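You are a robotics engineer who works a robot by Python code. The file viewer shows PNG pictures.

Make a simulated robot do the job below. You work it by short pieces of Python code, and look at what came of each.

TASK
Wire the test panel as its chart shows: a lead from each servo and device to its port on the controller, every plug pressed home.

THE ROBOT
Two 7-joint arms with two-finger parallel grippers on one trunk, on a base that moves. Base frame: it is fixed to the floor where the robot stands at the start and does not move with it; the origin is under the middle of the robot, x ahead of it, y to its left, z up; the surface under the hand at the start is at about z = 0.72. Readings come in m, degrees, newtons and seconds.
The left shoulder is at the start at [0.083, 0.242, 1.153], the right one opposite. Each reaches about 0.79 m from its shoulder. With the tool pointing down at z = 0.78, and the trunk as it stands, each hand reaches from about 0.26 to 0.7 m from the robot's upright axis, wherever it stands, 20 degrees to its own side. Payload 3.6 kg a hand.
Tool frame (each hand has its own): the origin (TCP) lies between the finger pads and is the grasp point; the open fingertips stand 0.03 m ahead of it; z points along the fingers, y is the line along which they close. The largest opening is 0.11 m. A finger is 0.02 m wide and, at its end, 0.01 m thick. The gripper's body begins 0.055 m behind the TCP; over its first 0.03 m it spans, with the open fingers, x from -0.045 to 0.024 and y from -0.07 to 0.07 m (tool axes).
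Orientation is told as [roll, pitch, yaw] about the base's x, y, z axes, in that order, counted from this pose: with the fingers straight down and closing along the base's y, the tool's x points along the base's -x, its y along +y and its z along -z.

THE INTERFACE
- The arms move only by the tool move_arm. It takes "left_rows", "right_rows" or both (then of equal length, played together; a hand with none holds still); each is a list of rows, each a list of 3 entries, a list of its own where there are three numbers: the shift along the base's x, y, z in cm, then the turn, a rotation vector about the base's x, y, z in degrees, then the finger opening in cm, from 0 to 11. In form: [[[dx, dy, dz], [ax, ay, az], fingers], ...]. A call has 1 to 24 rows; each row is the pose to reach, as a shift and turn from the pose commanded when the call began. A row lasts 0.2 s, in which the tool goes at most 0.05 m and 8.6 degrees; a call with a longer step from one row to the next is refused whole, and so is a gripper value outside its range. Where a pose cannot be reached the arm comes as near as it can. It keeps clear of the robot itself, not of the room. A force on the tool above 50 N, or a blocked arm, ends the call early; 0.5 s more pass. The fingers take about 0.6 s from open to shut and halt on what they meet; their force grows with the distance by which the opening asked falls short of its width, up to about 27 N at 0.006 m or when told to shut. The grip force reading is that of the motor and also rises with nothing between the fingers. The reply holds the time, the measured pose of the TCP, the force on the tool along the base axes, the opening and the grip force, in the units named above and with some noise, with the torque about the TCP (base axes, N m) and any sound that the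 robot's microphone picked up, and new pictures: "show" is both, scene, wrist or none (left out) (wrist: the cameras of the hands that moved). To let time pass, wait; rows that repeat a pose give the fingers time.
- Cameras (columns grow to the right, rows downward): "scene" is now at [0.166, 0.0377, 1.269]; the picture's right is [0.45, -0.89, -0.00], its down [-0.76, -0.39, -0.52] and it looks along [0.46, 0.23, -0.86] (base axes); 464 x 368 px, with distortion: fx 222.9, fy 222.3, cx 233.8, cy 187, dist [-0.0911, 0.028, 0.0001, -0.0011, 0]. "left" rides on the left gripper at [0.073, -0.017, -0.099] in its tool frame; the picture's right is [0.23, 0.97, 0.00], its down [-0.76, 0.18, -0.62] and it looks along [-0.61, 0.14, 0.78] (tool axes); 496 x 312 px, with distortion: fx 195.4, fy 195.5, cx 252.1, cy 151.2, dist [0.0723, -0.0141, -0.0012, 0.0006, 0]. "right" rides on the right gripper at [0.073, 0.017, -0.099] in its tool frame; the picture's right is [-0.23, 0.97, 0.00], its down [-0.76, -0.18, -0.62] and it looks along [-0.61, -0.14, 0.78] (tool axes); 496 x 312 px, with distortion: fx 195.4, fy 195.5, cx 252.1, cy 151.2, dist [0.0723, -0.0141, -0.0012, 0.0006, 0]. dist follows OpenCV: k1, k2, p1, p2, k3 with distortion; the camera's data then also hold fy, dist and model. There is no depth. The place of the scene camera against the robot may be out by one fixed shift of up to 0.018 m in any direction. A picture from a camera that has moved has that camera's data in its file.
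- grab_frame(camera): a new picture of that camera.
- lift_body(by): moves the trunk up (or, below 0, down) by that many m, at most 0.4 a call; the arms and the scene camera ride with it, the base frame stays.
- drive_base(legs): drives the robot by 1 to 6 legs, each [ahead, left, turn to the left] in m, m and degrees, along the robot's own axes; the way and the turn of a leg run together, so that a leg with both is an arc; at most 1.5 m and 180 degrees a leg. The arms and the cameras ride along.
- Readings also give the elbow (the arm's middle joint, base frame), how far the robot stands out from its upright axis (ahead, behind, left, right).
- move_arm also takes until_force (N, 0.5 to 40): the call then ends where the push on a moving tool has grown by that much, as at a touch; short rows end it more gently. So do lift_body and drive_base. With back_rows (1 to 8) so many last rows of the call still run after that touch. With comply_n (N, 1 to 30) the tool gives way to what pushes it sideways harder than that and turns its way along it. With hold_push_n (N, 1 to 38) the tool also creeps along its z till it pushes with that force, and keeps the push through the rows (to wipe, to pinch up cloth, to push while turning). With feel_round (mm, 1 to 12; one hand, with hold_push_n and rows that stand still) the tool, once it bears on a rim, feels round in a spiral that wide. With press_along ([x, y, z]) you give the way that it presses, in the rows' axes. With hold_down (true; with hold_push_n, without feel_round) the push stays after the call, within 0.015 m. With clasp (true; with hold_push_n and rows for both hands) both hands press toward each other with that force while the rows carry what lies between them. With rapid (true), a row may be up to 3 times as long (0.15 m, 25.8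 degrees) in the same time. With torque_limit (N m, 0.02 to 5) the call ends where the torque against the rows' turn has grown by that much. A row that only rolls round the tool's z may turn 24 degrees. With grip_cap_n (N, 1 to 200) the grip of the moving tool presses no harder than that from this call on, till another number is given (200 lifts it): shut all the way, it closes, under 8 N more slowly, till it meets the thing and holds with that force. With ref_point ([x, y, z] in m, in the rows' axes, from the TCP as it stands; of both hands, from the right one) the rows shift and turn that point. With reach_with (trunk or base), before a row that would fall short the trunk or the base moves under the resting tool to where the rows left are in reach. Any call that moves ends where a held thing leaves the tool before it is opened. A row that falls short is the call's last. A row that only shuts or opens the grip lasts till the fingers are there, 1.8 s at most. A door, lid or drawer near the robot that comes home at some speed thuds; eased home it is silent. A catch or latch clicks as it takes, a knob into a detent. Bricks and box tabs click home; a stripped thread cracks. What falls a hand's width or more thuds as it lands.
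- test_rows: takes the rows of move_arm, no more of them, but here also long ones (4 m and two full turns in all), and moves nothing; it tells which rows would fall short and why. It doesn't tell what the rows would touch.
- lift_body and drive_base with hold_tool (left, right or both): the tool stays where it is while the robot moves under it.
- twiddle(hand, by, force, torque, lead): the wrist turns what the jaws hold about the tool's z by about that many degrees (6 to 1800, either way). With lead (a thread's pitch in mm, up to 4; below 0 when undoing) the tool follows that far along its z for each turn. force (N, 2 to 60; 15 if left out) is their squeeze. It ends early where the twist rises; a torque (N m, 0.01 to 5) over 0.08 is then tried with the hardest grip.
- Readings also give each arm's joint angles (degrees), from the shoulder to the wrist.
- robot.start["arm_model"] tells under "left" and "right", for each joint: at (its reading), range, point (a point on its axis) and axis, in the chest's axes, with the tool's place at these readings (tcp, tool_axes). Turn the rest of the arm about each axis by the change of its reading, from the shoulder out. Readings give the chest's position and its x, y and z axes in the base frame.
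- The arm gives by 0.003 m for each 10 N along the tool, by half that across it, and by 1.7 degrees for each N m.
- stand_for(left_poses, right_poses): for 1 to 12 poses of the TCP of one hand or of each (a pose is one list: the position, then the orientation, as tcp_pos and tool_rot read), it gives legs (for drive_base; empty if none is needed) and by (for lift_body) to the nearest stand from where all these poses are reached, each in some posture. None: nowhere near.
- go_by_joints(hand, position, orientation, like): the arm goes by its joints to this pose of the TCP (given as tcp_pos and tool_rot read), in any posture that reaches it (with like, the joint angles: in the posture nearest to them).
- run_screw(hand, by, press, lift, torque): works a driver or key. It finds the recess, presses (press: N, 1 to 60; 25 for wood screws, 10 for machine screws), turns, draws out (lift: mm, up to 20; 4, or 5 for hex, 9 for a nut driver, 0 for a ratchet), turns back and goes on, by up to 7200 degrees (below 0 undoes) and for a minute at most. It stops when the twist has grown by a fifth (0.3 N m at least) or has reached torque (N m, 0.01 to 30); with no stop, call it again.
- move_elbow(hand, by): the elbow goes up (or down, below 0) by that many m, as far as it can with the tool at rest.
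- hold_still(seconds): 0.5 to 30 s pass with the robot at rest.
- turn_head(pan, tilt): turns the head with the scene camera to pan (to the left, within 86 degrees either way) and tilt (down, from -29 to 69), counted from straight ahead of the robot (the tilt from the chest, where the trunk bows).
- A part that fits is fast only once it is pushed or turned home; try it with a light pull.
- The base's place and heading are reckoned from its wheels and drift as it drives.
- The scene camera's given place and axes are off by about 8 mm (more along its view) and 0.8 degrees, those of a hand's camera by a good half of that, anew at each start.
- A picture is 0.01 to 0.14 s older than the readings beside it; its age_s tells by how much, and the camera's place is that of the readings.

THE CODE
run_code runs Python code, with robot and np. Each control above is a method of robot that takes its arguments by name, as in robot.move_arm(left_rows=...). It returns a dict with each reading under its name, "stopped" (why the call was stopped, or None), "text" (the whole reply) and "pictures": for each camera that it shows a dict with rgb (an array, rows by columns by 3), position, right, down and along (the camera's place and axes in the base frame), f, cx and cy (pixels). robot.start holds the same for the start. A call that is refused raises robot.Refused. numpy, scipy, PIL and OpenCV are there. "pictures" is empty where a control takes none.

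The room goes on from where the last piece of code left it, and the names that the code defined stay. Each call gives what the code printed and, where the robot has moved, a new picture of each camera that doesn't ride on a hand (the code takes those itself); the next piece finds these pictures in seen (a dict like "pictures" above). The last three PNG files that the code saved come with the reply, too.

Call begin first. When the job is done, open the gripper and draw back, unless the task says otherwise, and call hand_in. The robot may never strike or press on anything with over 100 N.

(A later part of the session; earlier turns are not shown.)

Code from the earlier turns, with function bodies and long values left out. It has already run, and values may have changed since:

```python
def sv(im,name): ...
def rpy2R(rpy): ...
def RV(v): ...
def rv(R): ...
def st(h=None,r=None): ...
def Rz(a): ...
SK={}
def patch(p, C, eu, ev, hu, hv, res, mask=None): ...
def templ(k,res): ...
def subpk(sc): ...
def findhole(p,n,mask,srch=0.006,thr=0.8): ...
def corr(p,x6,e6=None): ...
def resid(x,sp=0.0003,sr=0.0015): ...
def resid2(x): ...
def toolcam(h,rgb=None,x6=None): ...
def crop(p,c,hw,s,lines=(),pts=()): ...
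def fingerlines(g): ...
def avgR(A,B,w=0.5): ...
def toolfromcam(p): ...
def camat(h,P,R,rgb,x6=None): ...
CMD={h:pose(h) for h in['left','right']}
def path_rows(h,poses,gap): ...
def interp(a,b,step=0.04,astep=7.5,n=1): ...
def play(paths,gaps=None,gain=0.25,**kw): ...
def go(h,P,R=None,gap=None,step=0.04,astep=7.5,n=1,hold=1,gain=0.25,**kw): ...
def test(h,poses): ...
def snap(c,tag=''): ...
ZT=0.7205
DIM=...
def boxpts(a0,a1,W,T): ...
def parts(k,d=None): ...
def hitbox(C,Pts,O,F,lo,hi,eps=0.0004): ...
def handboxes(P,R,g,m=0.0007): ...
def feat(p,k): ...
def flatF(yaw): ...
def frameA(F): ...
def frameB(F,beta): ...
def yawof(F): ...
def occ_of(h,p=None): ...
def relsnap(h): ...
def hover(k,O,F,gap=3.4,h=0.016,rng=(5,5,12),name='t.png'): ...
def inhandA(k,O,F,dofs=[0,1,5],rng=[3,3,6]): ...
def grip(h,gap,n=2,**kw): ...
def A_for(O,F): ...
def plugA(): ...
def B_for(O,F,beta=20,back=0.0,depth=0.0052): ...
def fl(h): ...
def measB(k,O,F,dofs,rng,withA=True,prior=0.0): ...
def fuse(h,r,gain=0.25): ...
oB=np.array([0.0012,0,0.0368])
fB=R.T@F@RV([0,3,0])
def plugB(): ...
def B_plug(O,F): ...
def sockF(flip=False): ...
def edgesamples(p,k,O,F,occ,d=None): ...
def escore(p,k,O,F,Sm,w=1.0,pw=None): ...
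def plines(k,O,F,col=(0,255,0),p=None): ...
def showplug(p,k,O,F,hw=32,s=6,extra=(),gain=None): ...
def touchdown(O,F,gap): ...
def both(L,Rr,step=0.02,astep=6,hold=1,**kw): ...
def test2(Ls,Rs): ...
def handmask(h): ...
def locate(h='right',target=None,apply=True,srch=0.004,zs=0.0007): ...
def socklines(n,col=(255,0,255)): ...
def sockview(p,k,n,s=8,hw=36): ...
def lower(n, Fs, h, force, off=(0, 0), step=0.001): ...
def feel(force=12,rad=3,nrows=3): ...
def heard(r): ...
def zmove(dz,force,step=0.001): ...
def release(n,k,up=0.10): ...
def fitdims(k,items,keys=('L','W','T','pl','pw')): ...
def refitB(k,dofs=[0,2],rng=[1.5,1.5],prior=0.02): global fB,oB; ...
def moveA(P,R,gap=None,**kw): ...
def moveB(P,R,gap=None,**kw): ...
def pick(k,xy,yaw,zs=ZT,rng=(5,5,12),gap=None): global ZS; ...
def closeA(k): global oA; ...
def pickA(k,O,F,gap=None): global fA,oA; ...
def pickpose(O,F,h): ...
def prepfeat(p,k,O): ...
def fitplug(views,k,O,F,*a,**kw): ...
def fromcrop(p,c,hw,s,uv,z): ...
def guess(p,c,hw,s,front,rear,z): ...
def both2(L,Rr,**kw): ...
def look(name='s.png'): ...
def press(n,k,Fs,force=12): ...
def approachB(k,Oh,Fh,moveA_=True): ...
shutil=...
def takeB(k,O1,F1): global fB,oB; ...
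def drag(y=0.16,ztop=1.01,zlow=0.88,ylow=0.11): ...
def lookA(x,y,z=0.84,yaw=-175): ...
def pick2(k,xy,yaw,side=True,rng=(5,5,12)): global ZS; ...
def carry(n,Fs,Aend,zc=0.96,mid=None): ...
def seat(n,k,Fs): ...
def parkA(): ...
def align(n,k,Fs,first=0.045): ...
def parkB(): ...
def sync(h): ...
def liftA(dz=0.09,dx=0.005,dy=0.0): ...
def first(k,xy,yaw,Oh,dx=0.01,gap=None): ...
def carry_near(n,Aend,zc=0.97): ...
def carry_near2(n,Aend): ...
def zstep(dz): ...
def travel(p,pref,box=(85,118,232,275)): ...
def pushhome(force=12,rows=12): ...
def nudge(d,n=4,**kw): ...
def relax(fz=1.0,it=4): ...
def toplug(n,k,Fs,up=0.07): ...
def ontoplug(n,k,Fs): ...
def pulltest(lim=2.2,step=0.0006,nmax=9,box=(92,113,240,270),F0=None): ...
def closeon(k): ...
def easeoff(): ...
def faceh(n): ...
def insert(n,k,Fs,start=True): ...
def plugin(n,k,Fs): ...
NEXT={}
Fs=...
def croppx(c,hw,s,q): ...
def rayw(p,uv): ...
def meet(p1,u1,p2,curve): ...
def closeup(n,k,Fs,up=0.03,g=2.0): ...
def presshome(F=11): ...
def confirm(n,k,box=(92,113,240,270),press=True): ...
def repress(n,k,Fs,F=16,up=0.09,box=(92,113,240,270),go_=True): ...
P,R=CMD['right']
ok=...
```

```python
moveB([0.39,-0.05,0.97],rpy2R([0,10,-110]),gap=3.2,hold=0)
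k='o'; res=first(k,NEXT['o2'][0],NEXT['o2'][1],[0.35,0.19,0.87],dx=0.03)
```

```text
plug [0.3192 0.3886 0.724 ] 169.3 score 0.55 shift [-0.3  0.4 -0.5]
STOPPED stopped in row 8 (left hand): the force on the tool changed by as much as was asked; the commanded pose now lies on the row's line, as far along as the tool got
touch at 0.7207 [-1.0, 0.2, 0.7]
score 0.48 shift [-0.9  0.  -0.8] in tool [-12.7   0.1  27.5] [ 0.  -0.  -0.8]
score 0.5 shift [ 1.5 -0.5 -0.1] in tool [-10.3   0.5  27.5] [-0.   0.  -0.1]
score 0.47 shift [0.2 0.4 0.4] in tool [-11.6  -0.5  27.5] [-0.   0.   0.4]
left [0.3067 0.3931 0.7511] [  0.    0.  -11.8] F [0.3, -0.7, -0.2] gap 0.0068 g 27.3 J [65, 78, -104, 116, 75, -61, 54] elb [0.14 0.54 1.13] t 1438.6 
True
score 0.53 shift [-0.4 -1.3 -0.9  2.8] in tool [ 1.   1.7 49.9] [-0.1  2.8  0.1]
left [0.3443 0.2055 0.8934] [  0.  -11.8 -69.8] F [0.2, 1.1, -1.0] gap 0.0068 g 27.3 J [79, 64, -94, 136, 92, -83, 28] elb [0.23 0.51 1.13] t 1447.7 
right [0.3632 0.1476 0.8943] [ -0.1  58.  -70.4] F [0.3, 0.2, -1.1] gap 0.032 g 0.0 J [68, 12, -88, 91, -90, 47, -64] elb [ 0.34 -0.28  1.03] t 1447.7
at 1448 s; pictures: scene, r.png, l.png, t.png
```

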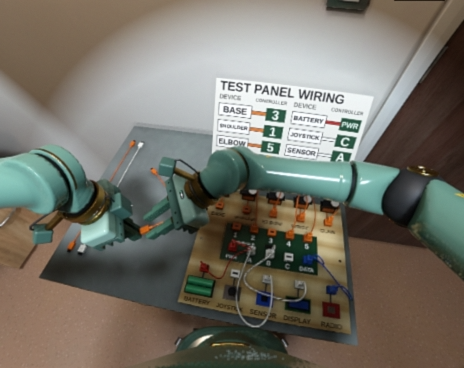

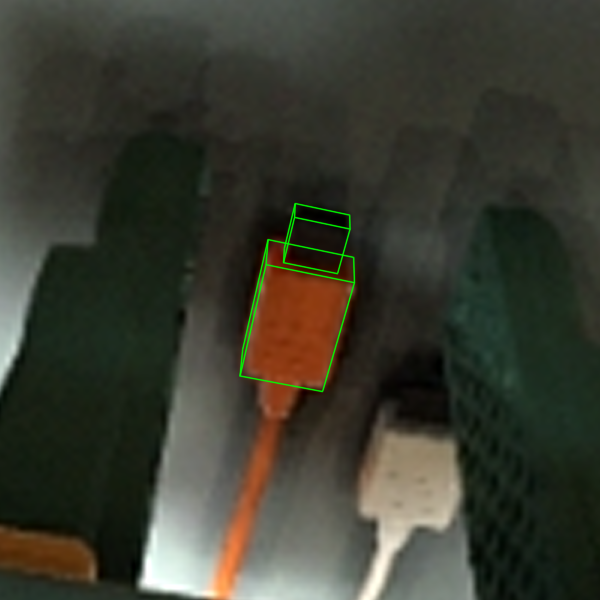

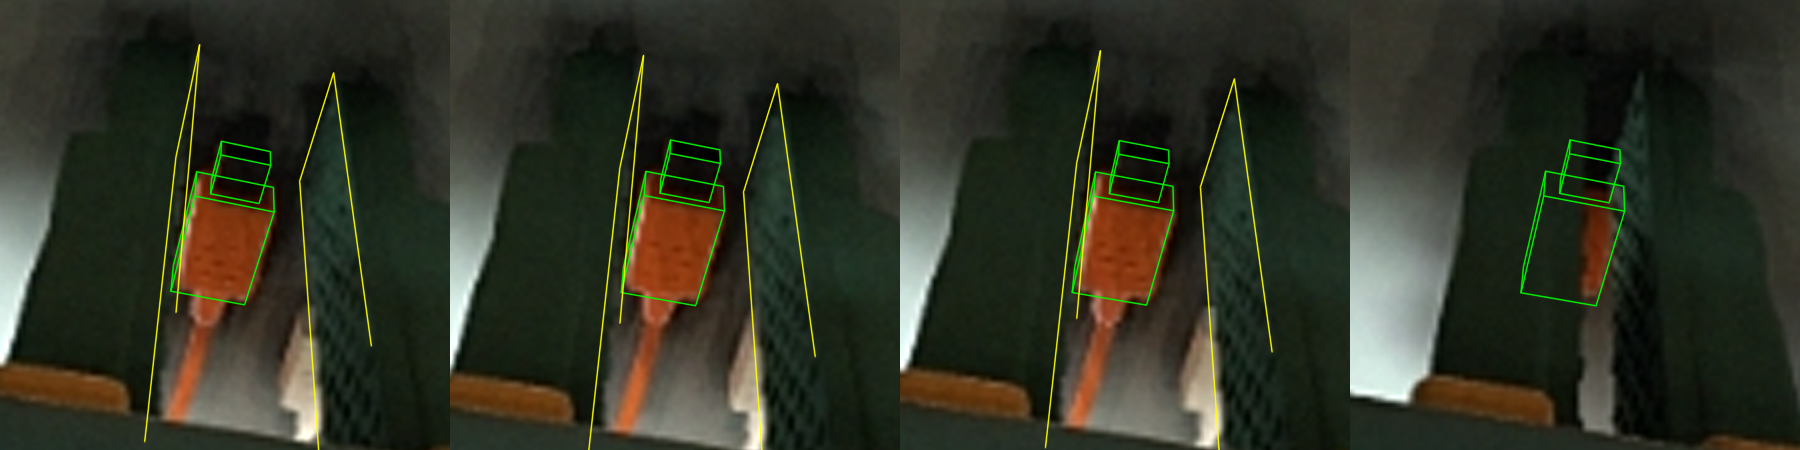

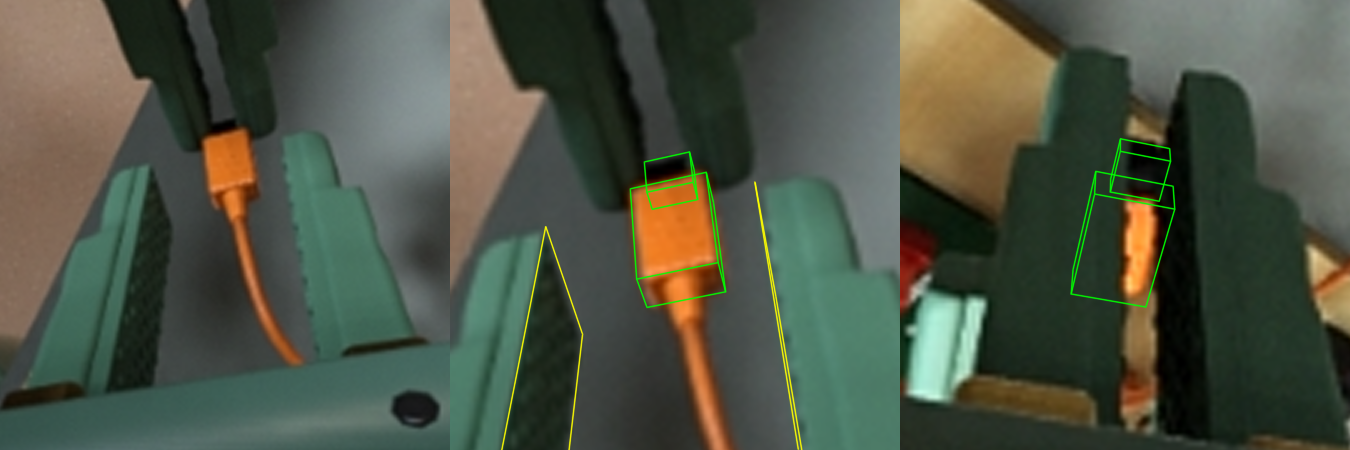

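```python
if takeB(k,*res):
    drag(0.18,1.0,0.88,0.12); p=lookA(0.54,0.20)
```

```text
score 0.53 shift [ 0.6 -0.3 -0.3] in tool [ 2.   0.3 40.3] [ 0.   2.8 -0. ]
right [0.3603 0.1614 0.8858] [ -0.2  58.  -70.4] F [-1.5, -0.2, 1.1] gap 0.0118 g 27.0 J [67, 10, -88, 88, -90, 46, -65] elb [ 0.34 -0.27  1.03] t 1450.1 
left [0.3439 0.2055 0.8932] [  0.  -11.9 -70. ] F [0.5, 0.4, -0.4] gap 0.0495 g 0.0 J [79, 64, -94, 136, 92, -83, 28] elb [0.23 0.51 1.13] t 1451.1 
in B [ 1.5 -0.  36.1] beta 15.9 score 0.57
left [0.5397 0.1995 0.842 ] [ 1.000e-01  2.000e-01 -1.749e+02] F [1.3, 0.7, -0.1] gap 0.0795 g 0.1 J [78, 34, -87, 81, 103, -95, -98] elb [0.33 0.39 1.09] t 1464.0 
right [0.3142 0.1174 0.9162] [ -0.1  12.1 -30. ] F [-0.2, 0.8, -0.6] gap 0.0117 g 27.4 J [100, -6, -107, 96, -102, 77, -73] elb [ 0.38 -0.18  1.19] t 1464.0
at 1464 s; pictures: scene, t.png, l.png
```

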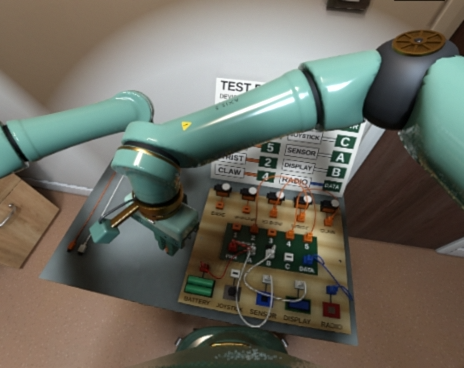

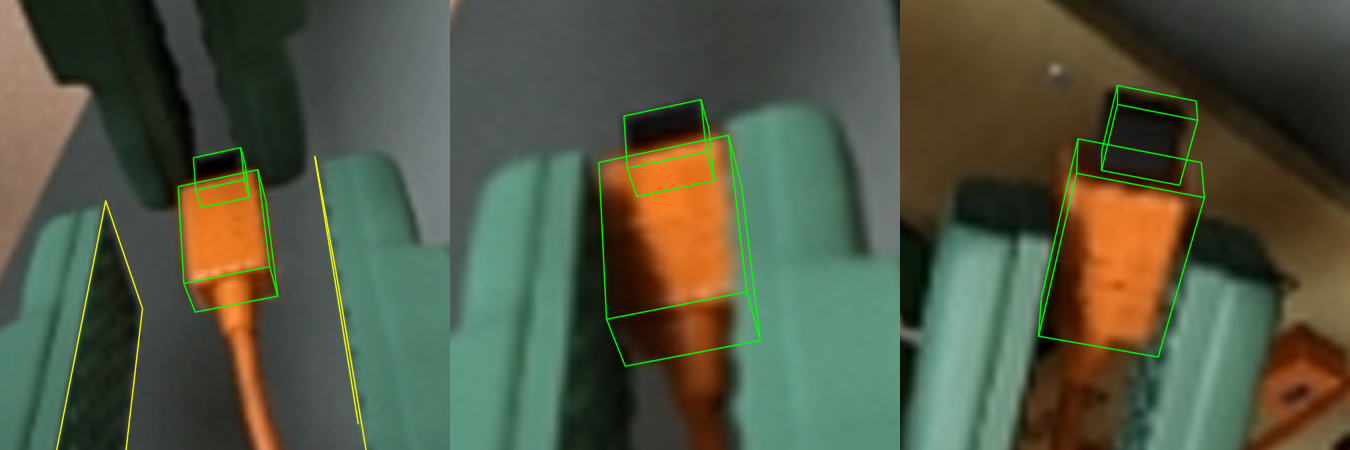

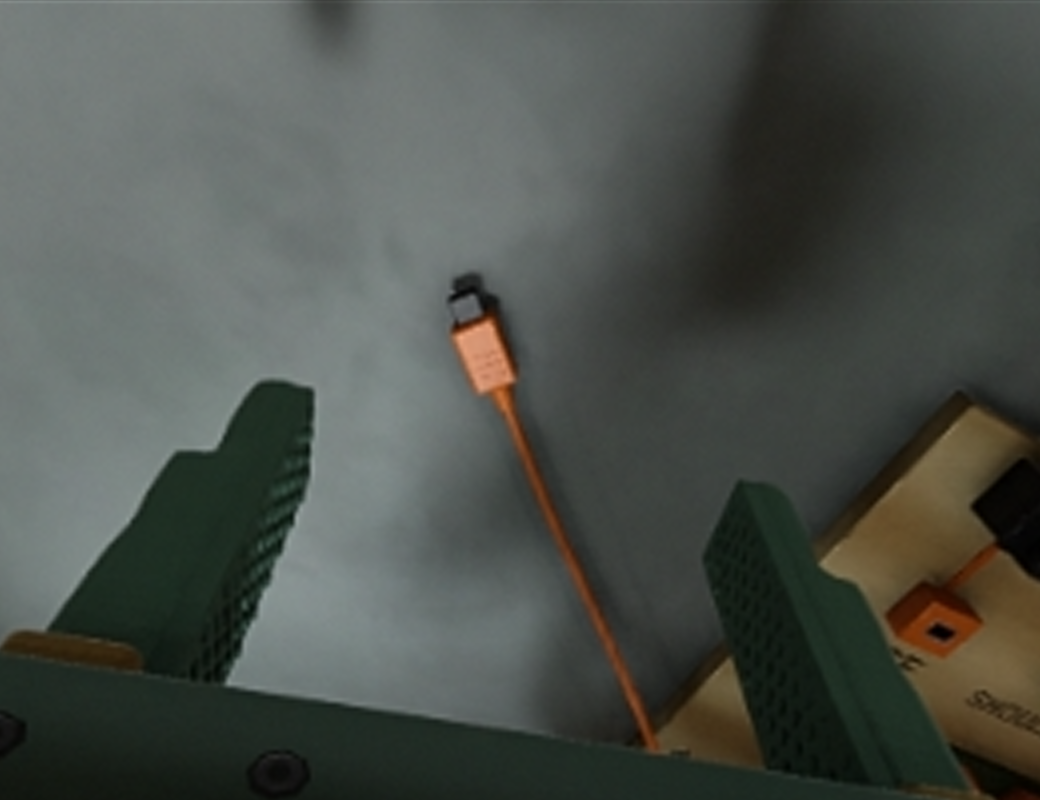

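```python
xy,yaw=guess(p,(252,100),(130,100),4,(472,324),(497,388),ZT+DIM[k]['T'])
ok=pick2(k,xy,yaw); print(ok)
if ok:
    n='BASE'; Fs=sockF(False)
    liftA(0.10)
    both2(A_for(np.array([0.51,0.22,0.93]),Rz(55)@RV([0,5,0])),B_plug(np.array([0.42,0.04,0.93]),Rz(160)@RV([0,72,0])),hold=0)
    both2(A_for(np.array([0.50,0.235,0.89]),Rz(85)@RV([0,15,0])),B_plug(SK[n]+[0,0,0.14],Fs),hold=0)
    both2(A_for(np.array([0.50,0.235,0.86]),Rz(88)@RV([0,18,0])),B_plug(SK[n]+[0,0,0.08],Fs)); st()
    p=snap('right'); sv(crop(p,(252,100),(200,100),3.5),'l.png'); look()
```

```text
[0.5357 0.2128 0.7275] 37.5 19.4
plug [0.5361 0.2122 0.724 ] 40.5 score 0.53 shift [-0.1 -1.2  3. ]
side fit [ 0.5 -0.  -7. ] 0.65
STOPPED stopped in row 8 (left hand): the force on the tool changed by as much as was asked; the commanded pose now lies on the row's line, as far along as the tool got
touch at 0.7205 [0.6, 0.6, 1.0]
score 0.54 shift [-1.3  1.1  1.7] in tool [-13.1  -1.4  27.5] [ 0.  -0.   1.7]
score 0.52 shift [-0.5  0.3  1. ] in tool [-12.3  -0.4  27.5] [ 0. -0.  1.]
left [0.5436 0.2206 0.752 ] [ 0.000e+00  1.000e-01 -1.377e+02] F [0.3, 0.0, -0.1] gap 0.0068 g 27.1 J [70, 30, -88, 68, 95, -82, -73] elb [0.32 0.37 1.05] t 1476.3 
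True
left [0.5003 0.2546 0.8804] [  0.  -18.1 -92.1] F [-1.0, 0.3, -0.7] gap 0.0068 g 26.9 J [79, 54, -86, 94, 116, -81, -32] elb [0.27 0.47 1.12] t 1483.4 
right [0.4803 0.0376 0.8603] [ -0.1 -16.2  -9.6] F [-0.8, 0.2, -1.2] gap 0.0117 g 27.6 J [103, -4, -123, 85, -120, 70, -94] elb [ 0.38 -0.19  1.19] t 1483.4
at 1484 s; pictures: scene, t.png, l.png, s.png
```

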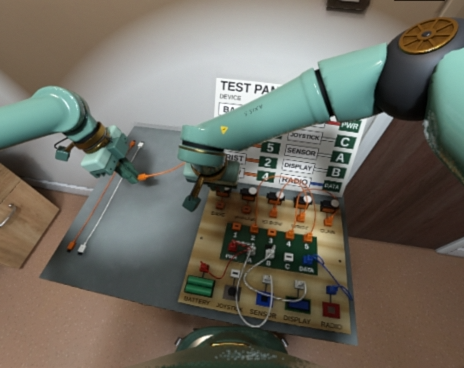

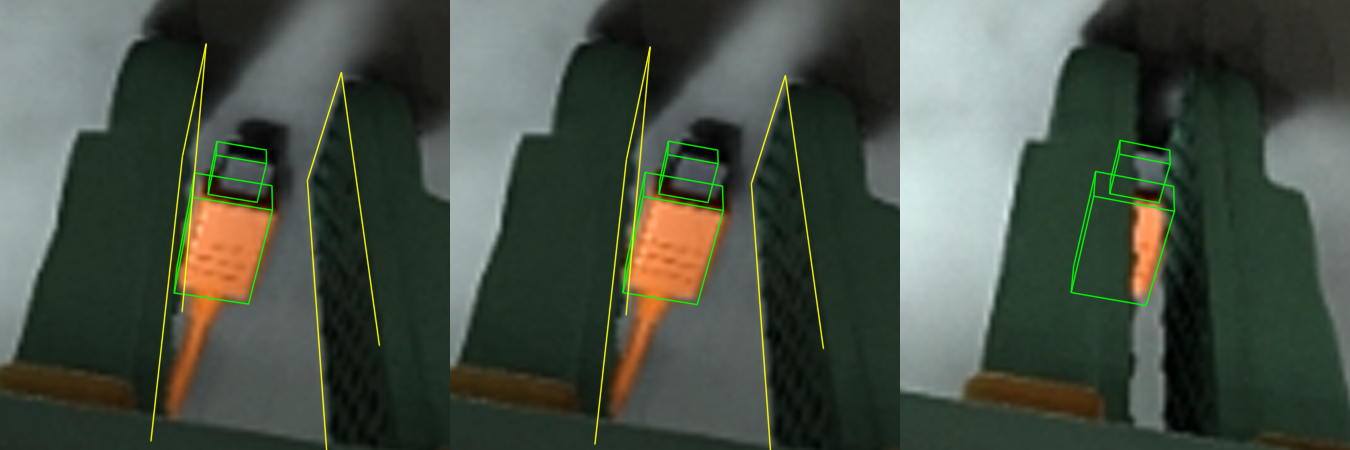

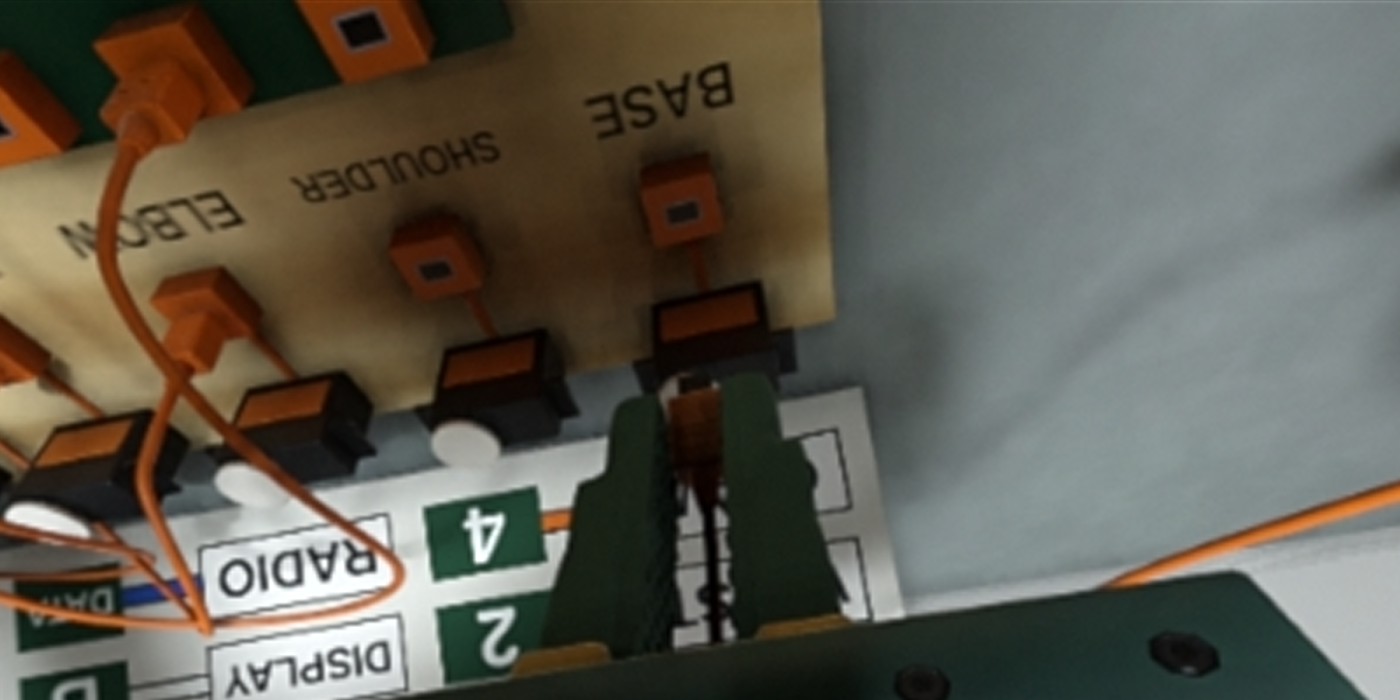

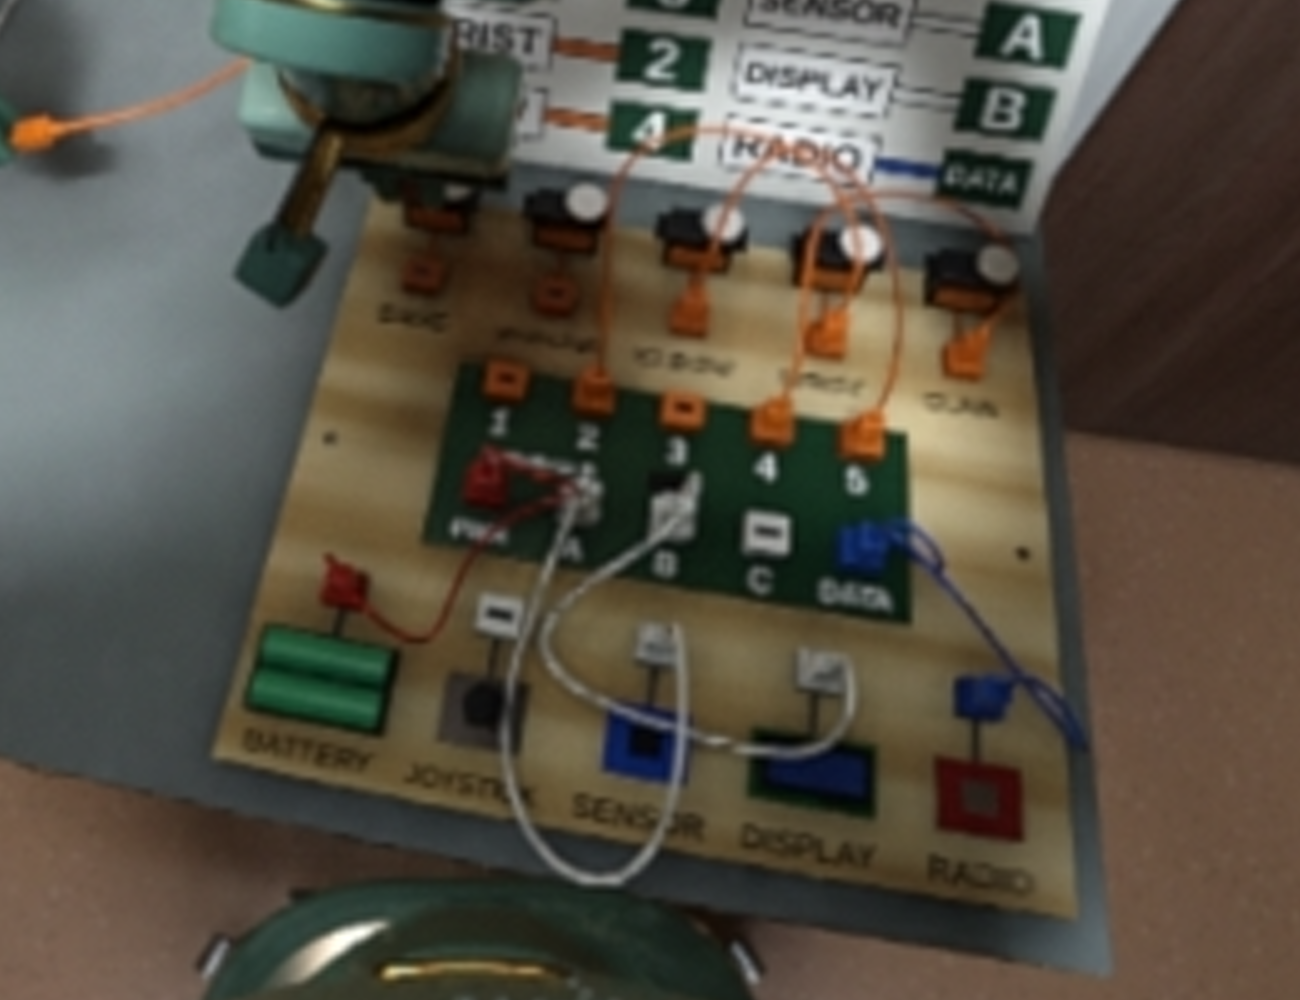

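```python
align(n,k,Fs); print(np.round(oB*1000,1),np.degrees(np.arctan2(fB[0,0],fB[2,0])))
```

```text
refit [ 0.4 -0.1] score 0.48
holes {'BASE': [-0.2, 0.2], 'SHOULDER': [-0.4, -0.1], '1': [-0.3, 0.3]} corr [ 0.3 -0.2 -0.1]
holes {'SHOULDER': [0.2, 0.3], '1': [0.2, 0.5]} corr [-0.3 -0.3  0.1]
right [0.4824 0.0366 0.7929] [ -0.1 -16.2  -9.5] F [-0.5, -0.1, 0.6] gap 0.0117 g 26.8 J [94, -7, -127, 77, -123, 66, -93] elb [ 0.38 -0.18  1.15] t 1488.6 
[ 1.5  0.  36.6] 15.87656197350046
at 1489 s; pictures: scene, t.png
```

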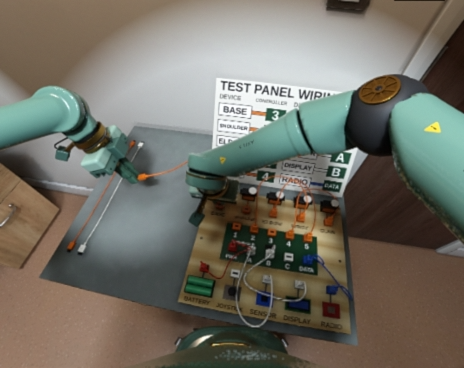

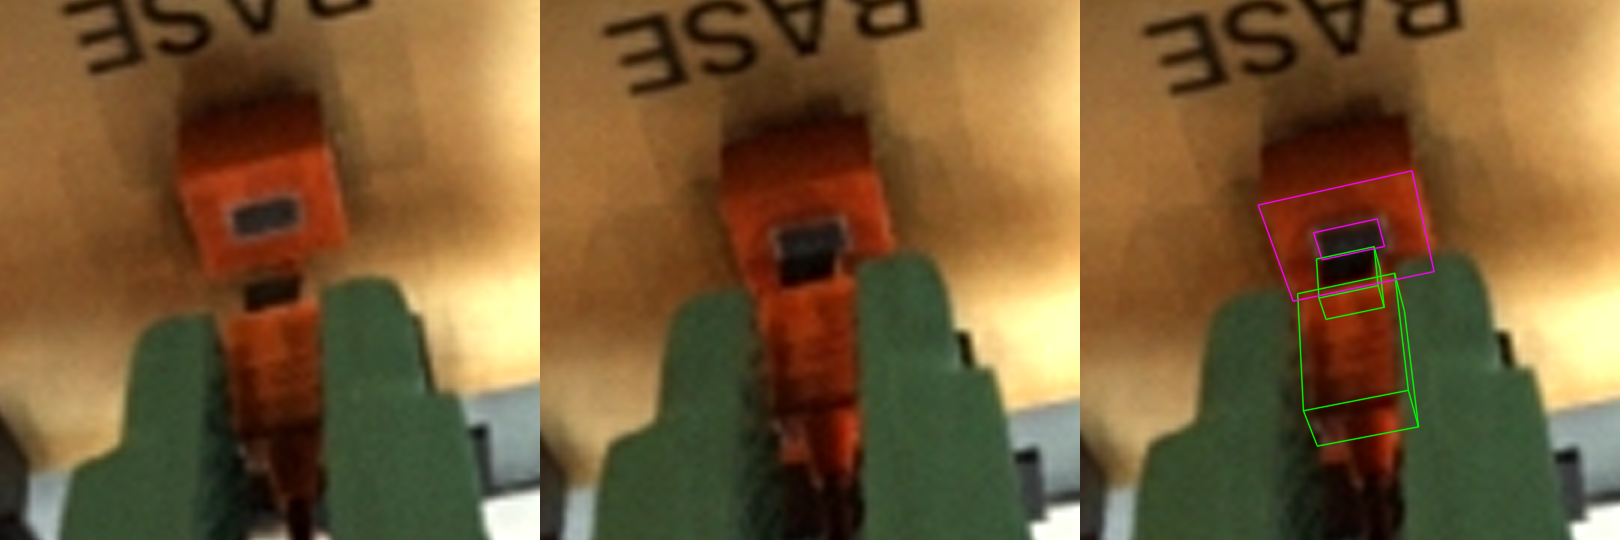

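```python
def plugin(n,k,Fs):
    s=insert(n,k,Fs)
    if not s:
        r=feel(12,2.5); s=any('snap' in l or 'click' in l for l in heard(r)); print('h',round(faceh(n),1))
        p=relsnap('right'); sv(sockview(p,k,n,6,45),'t.png')
    if s and faceh(n)<3.2:
        presshome(14); print('h',round(faceh(n),1)); return confirm(n,k,press=False)
    print('NO SNAP'); return False
ok=plugin(n,k,Fs); look()
```

```text
8.7 [1.9, -0.1, -0.3]  | 8.2 [2.3, -0.7, 0.3]  | 7.1 [2.5, 0.4, 1.0]  | 7.1 [2.2, -0.3, 1.8]  | 6.8 [0.5, -1.2, 5.0]  | 5.1 [0.1, -0.9, 4.6]  | 5.4 [1.1, -2.0, 6.3]  | 5.0 [1.1, -1.2, 6.4]  | 3.2 [-0.4, -2.1, 6.3]  | 1.1 [-0.4, -1.8, 5.2] ['heard: snap'] | 
snap True h 1.1
-0.4 [-0.9, -2.3, 5.7]  | 0.0 [-0.1, -2.3, 7.2]  | 0.0 [-0.3, -1.0, 9.2]  | 0.0 [-0.3, -0.2, 10.5]  | -0.1 [0.2, -1.9, 13.1]  | -0.1 [-0.7, -1.1, 15.6]  | 
left at [0.3, 0.3, 2.6]
h 1.2
right [0.4844 0.0372 0.7796] [ -0.1 -15.6 -10.1] F [-0.5, -0.5, 0.1] gap 0.0198 g 0.0 J [92, -7, -128, 75, -123, 64, -93] elb [ 0.38 -0.18  1.14] t 1503.7 
[]
d [0. 0. 1.] F [0.0, -0.5, 0.4] T [0.02, 0.01, -0.01] [] 
right [0.4809 0.0373 0.7799] [  0.2 -15.7 -10.1] F [0.5, 3.1, 0.7] gap 0.0121 g 27.3 J [92, -7, -128, 75, -123, 64, -93] elb [ 0.38 -0.18  1.14] t 1505.6 
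d [0.  0.  0.6] F [-0.9, 2.6, -0.6] T [0.09, 0.01, 0.0] [] 
   z -0.0 pic (0.99, np.float32(0.02), np.float32(-0.02))
d [0.  0.  0.6] F [0.9, 2.5, 0.8] T [0.13, -0.07, 0.04] [] 
   z -0.0 pic (0.99, np.float32(0.02), np.float32(-0.01))
d [0.  0.  0.6] F [-1.3, 0.6, -4.4] T [0.03, 0.11, 0.02] [] 
   z 0.1 pic (0.99, np.float32(0.04), np.float32(-0.01))
   mean F [-2.2, -0.2, -3.0]
HOLDS
d [ 0.   0.  -0.8] F [1.4, 0.3, -0.5] T [0.03, -0.04, 0.0] [] 
d [ 0.   0.  -0.8] F [2.4, 0.1, -0.3] T [-0.01, -0.06, -0.01] [] 
d [ 0.   0.  -0.8] F [1.1, 1.3, 1.7] T [0.08, -0.11, -0.03] [] 
right [0.4826 0.0359 0.7794] [  0.3 -15.8 -10.1] F [0.5, 0.0, -0.3] gap 0.027 g 0.0 J [92, -7, -128, 76, -123, 64, -93] elb [ 0.38 -0.18  1.14] t 1513.0 
holes {'SHOULDER': [-0.0, -0.4], '1': [-0.5, 0.0]} corr [ 0.5 -0.1 -0.2]
at 1520 s; pictures: scene, t.png, r.png, s.png
```

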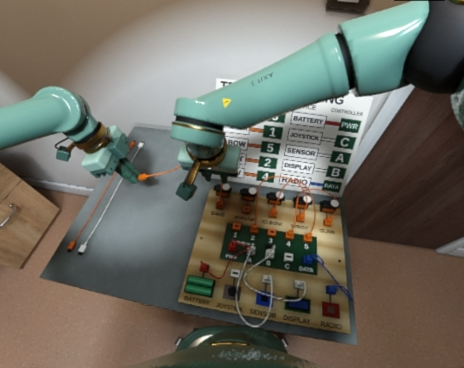

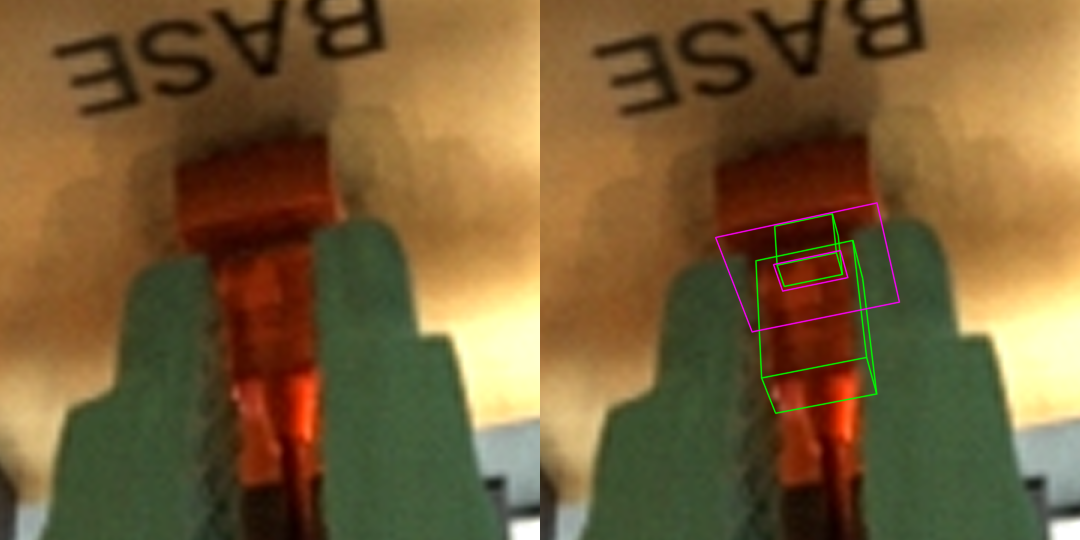

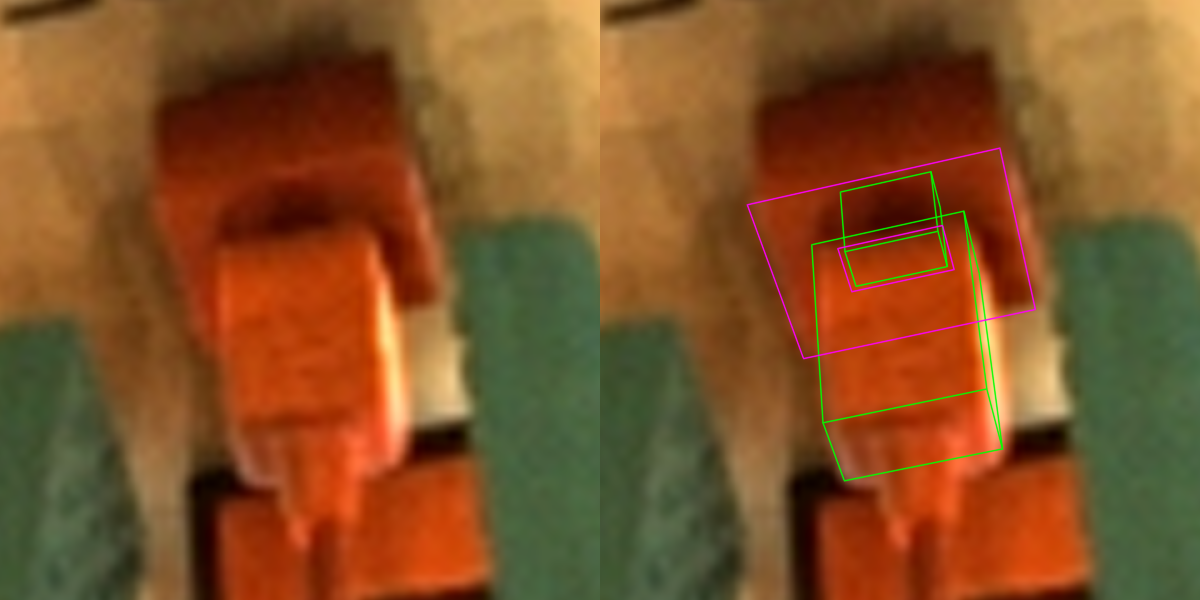

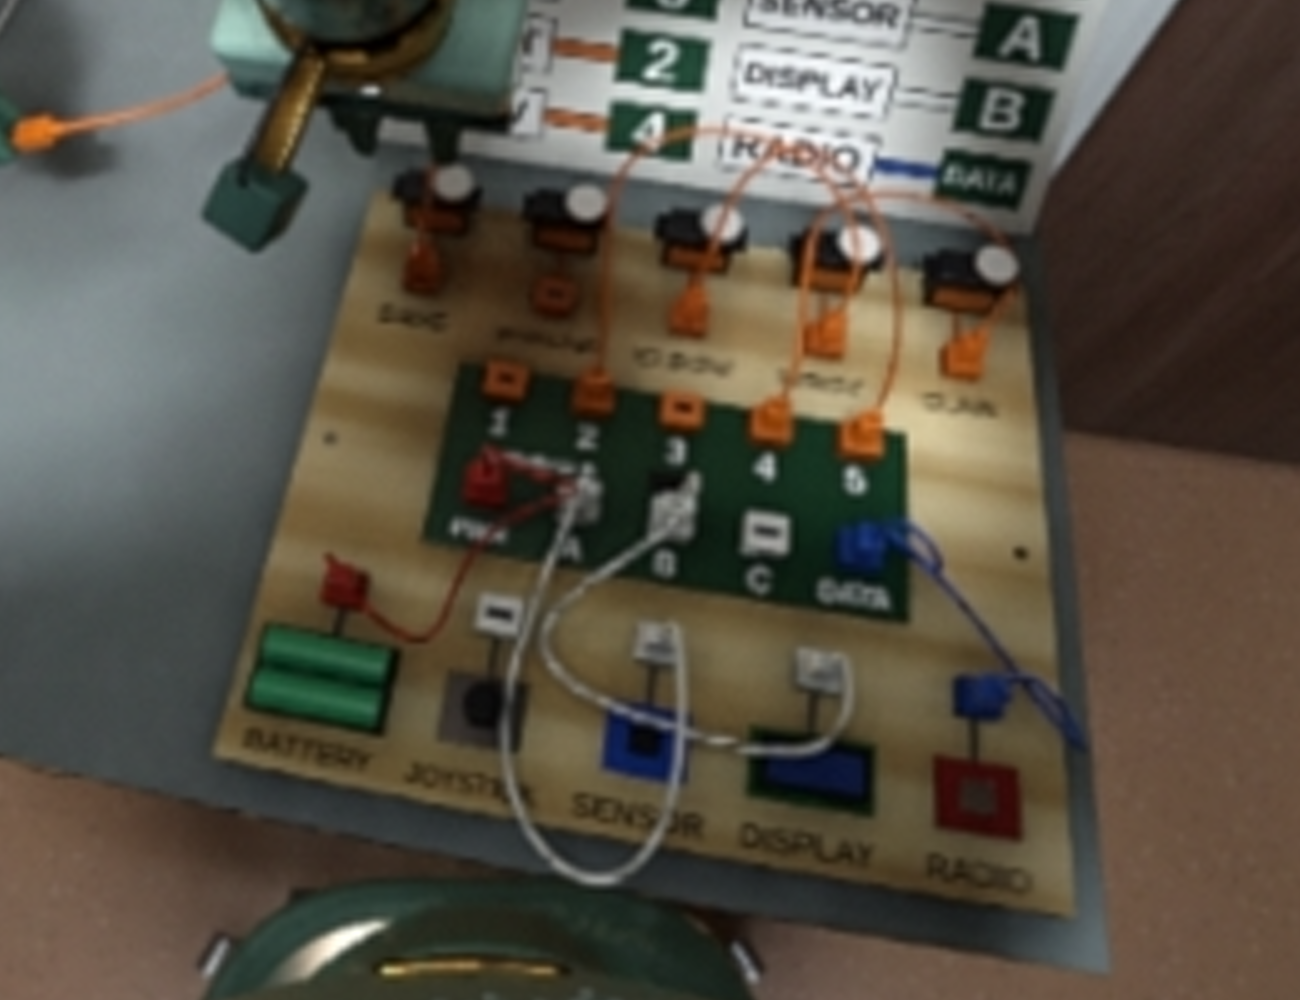

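```python
ok=repress('ELBOW','o',Fs,F=15,up=0.11); shutil.copy('r.png','l.png')
if ok: ok=repress('5','o',Fs,F=15,up=0.11)
look()
```

```text
holes {'SHOULDER': [2.2, 2.0], '3': [1.5, 1.1]} corr [-1.3 -1.1 -0.9]
right [ 0.4462 -0.1143  0.8124] [ -0.2 -15.8  -9.4] F [-0.3, 0.6, -0.5] gap 0.027 g 0.1 J [102, 19, -133, 108, -138, 64, -84] elb [ 0.38 -0.32  1.19] t 1525.5 
right [ 0.4556 -0.1152  0.7816] [ -0.2 -15.9  -9.9] F [-0.3, 0.1, -0.5] gap 0.016 g 0.0 J [97, 18, -133, 102, -139, 61, -84] elb [ 0.38 -0.32  1.16] t 1528.9 
right [ 0.4554 -0.1155  0.7817] [ -0.2 -16.   -9.9] F [1.1, -1.3, 1.5] gap 0.0121 g 26.8 J [97, 17, -133, 102, -139, 62, -84] elb [ 0.38 -0.32  1.16] t 1529.9 
-0.1 [0.0, -2.1, 3.6]  | -0.3 [-0.4, -1.7, 6.1]  | -0.5 [-2.1, -1.3, 9.9]  | -0.6 [0.0, -2.3, 11.9]  | -0.6 [-2.2, -3.3, 14.3]  | -0.7 [-1.0, -1.9, 16.3]  | 
left at [1.3, 2.1, 1.5]
travel (0.98, np.float32(-0.4), np.float32(0.42))
right [ 0.4559 -0.1167  0.7808] [  0.1 -15.8  -9.9] F [1.3, -0.1, -0.9] gap 0.0197 g 0.1 J [97, 18, -133, 102, -139, 61, -84] elb [ 0.37 -0.32  1.16] t 1537.2 
[]
d [0. 0. 1.] F [0.3, 0.5, -0.3] T [0.01, 0.02, 0.01] [] 
right [ 0.4565 -0.1161  0.7821] [  0.1 -15.8  -9.9] F [0.6, 0.3, 0.2] gap 0.012 g 27.2 J [97, 18, -133, 102, -139, 61, -84] elb [ 0.37 -0.32  1.16] t 1539.1 
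d [0.  0.  0.6] F [1.3, 1.8, -0.1] T [0.03, -0.05, 0.01] [] 
   z 0.5 pic (1.0, np.float32(0.02), np.float32(-0.03))
d [0.  0.  0.6] F [-1.3, 0.4, -2.5] T [-0.03, 0.07, 0.01] [] 
   z 0.5 pic (0.99, np.float32(0.04), np.float32(-0.06))
   mean F [-2.1, -0.3, -3.6]
HOLDS
d [ 0.   0.  -0.8] F [-2.7, -1.0, 0.5] T [0.01, 0.12, 0.0] [] 
d [ 0.   0.  -0.8] F [-3.4, 1.7, -0.1] T [0.08, 0.14, 0.0] [] 
d [ 0.   0.  -0.8] F [-1.9, 2.1, -0.5] T [0.06, 0.1, -0.02] [] 
d [ 0.   0.  -0.8] F [-2.5, 0.0, 0.4] T [0.0, 0.11, 0.01] [] 
d [ 0.   0.  -0.8] F [-1.9, -0.6, 2.1] T [-0.02, 0.09, -0.01] [] 
right [ 0.456  -0.1166  0.781 ] [  0.  -15.8 -10. ] F [0.6, 0.4, 0.4] gap 0.027 g 0.0 J [97, 18, -133, 102, -139, 61, -84] elb [ 0.37 -0.32  1.16] t 1548.2 
holes {'3': [0.9, 0.9]} corr [-1.1 -0.7 -0. ]
holes {'SHOULDER': [3.7, 3.3], '3': [2.5, 1.6]} corr [-2.5 -1.1 -0.4]
right [ 0.3724 -0.1978  0.8159] [  0.  -15.7  -9.9] F [0.7, -1.2, -0.4] gap 0.027 g 0.1 J [101, 38, -136, 128, -157, 73, -82] elb [ 0.33 -0.42  1.17] t 1560.5 
right [ 0.3823 -0.2007  0.7842] [ -0.1 -15.7  -9.4] F [0.0, -0.1, -1.2] gap 0.0159 g 0.0 J [96, 37, -136, 122, -158, 69, -83] elb [ 0.33 -0.41  1.15] t 1563.9 
right [ 0.382  -0.2007  0.7846] [  0.  -16.2  -9.4] F [1.2, -0.7, 0.8] gap 0.0121 g 27.2 J [96, 37, -136, 122, -159, 69, -82] elb [ 0.33 -0.42  1.15] t 1564.9 
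0.0 [1.7, -0.3, 4.7]  | 0.0 [2.0, -1.4, 4.5]  | -0.1 [0.5, -2.1, 5.9]  | -0.1 [-0.7, -2.8, 10.4]  | -0.2 [1.1, -1.7, 12.7]  | -0.2 [1.0, -3.6, 14.9]  | -0.3 [-0.9, -1.1, 18.0]  | 
left at [2.1, 2.0, 4.3]
travel (0.99, np.float32(-0.07), np.float32(0.22))
right [ 0.3826 -0.2021  0.7815] [  0.1 -16.1  -9.3] F [-0.7, -0.1, -0.3] gap 0.02 g 0.1 J [96, 37, -136, 122, -159, 69, -82] elb [ 0.33 -0.41  1.15] t 1572.9 
[]
d [0. 0. 1.] F [0.6, -0.6, -0.4] T [0.04, -0.01, -0.01] [] 
right [ 0.3831 -0.2005  0.7834] [  0.3 -15.9  -9.5] F [-0.6, 1.6, 0.0] gap 0.0115 g 27.3 J [96, 37, -136, 122, -159, 68, -83] elb [ 0.33 -0.42  1.16] t 1574.8 
d [0.  0.  0.6] F [-1.0, 2.1, 0.0] T [0.09, 0.06, 0.0] [] 
   z 0.2 pic (1.0, np.float32(-0.0), np.float32(0.01))
d [0.  0.  0.6] F [-1.7, 2.6, -0.3] T [0.06, 0.07, 0.06] [] 
   z 0.2 pic (1.0, np.float32(0.0), np.float32(0.02))
d [0.  0.  0.6] F [-2.0, 1.0, -1.2] T [0.04, -0.03, -0.01] [] 
   z 0.2 pic (0.99, np.float32(0.05), np.float32(0.15))
d [0.  0.  0.6] F [-2.1, -0.1, -4.1] T [0.0, 0.1, -0.02] [] 
   z 0.3 pic (0.99, np.float32(0.11), np.float32(0.02))
   mean F [-2.2, 0.6, -4.4]
HOLDS
d [ 0.   0.  -0.8] F [1.9, 0.6, -2.9] T [0.04, 0.01, -0.01] [] 
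d [ 0.   0.  -0.8] F [1.2, 1.2, -3.6] T [0.02, -0.04, 0.03] [] 
d [ 0.   0.  -0.8] F [2.0, 0.0, 0.2] T [0.0, -0.05, 0.01] [] 
d [ 0.   0.  -0.8] F [1.5, -0.9, 0.2] T [-0.02, -0.06, 0.0] [] 
d [ 0.   0.  -0.8] F [2.2, -0.9, 2.1] T [0.01, -0.11, -0.03] [] 
right [ 0.3827 -0.2001  0.7829] [  0.  -15.6  -9.4] F [0.1, -0.6, 0.3] gap 0.027 g 0.1 J [96, 37, -136, 122, -158, 69, -83] elb [ 0.33 -0.41  1.15] t 1584.9 
no holes
at 1592 s; pictures: scene, t.png, r.png, s.png
```

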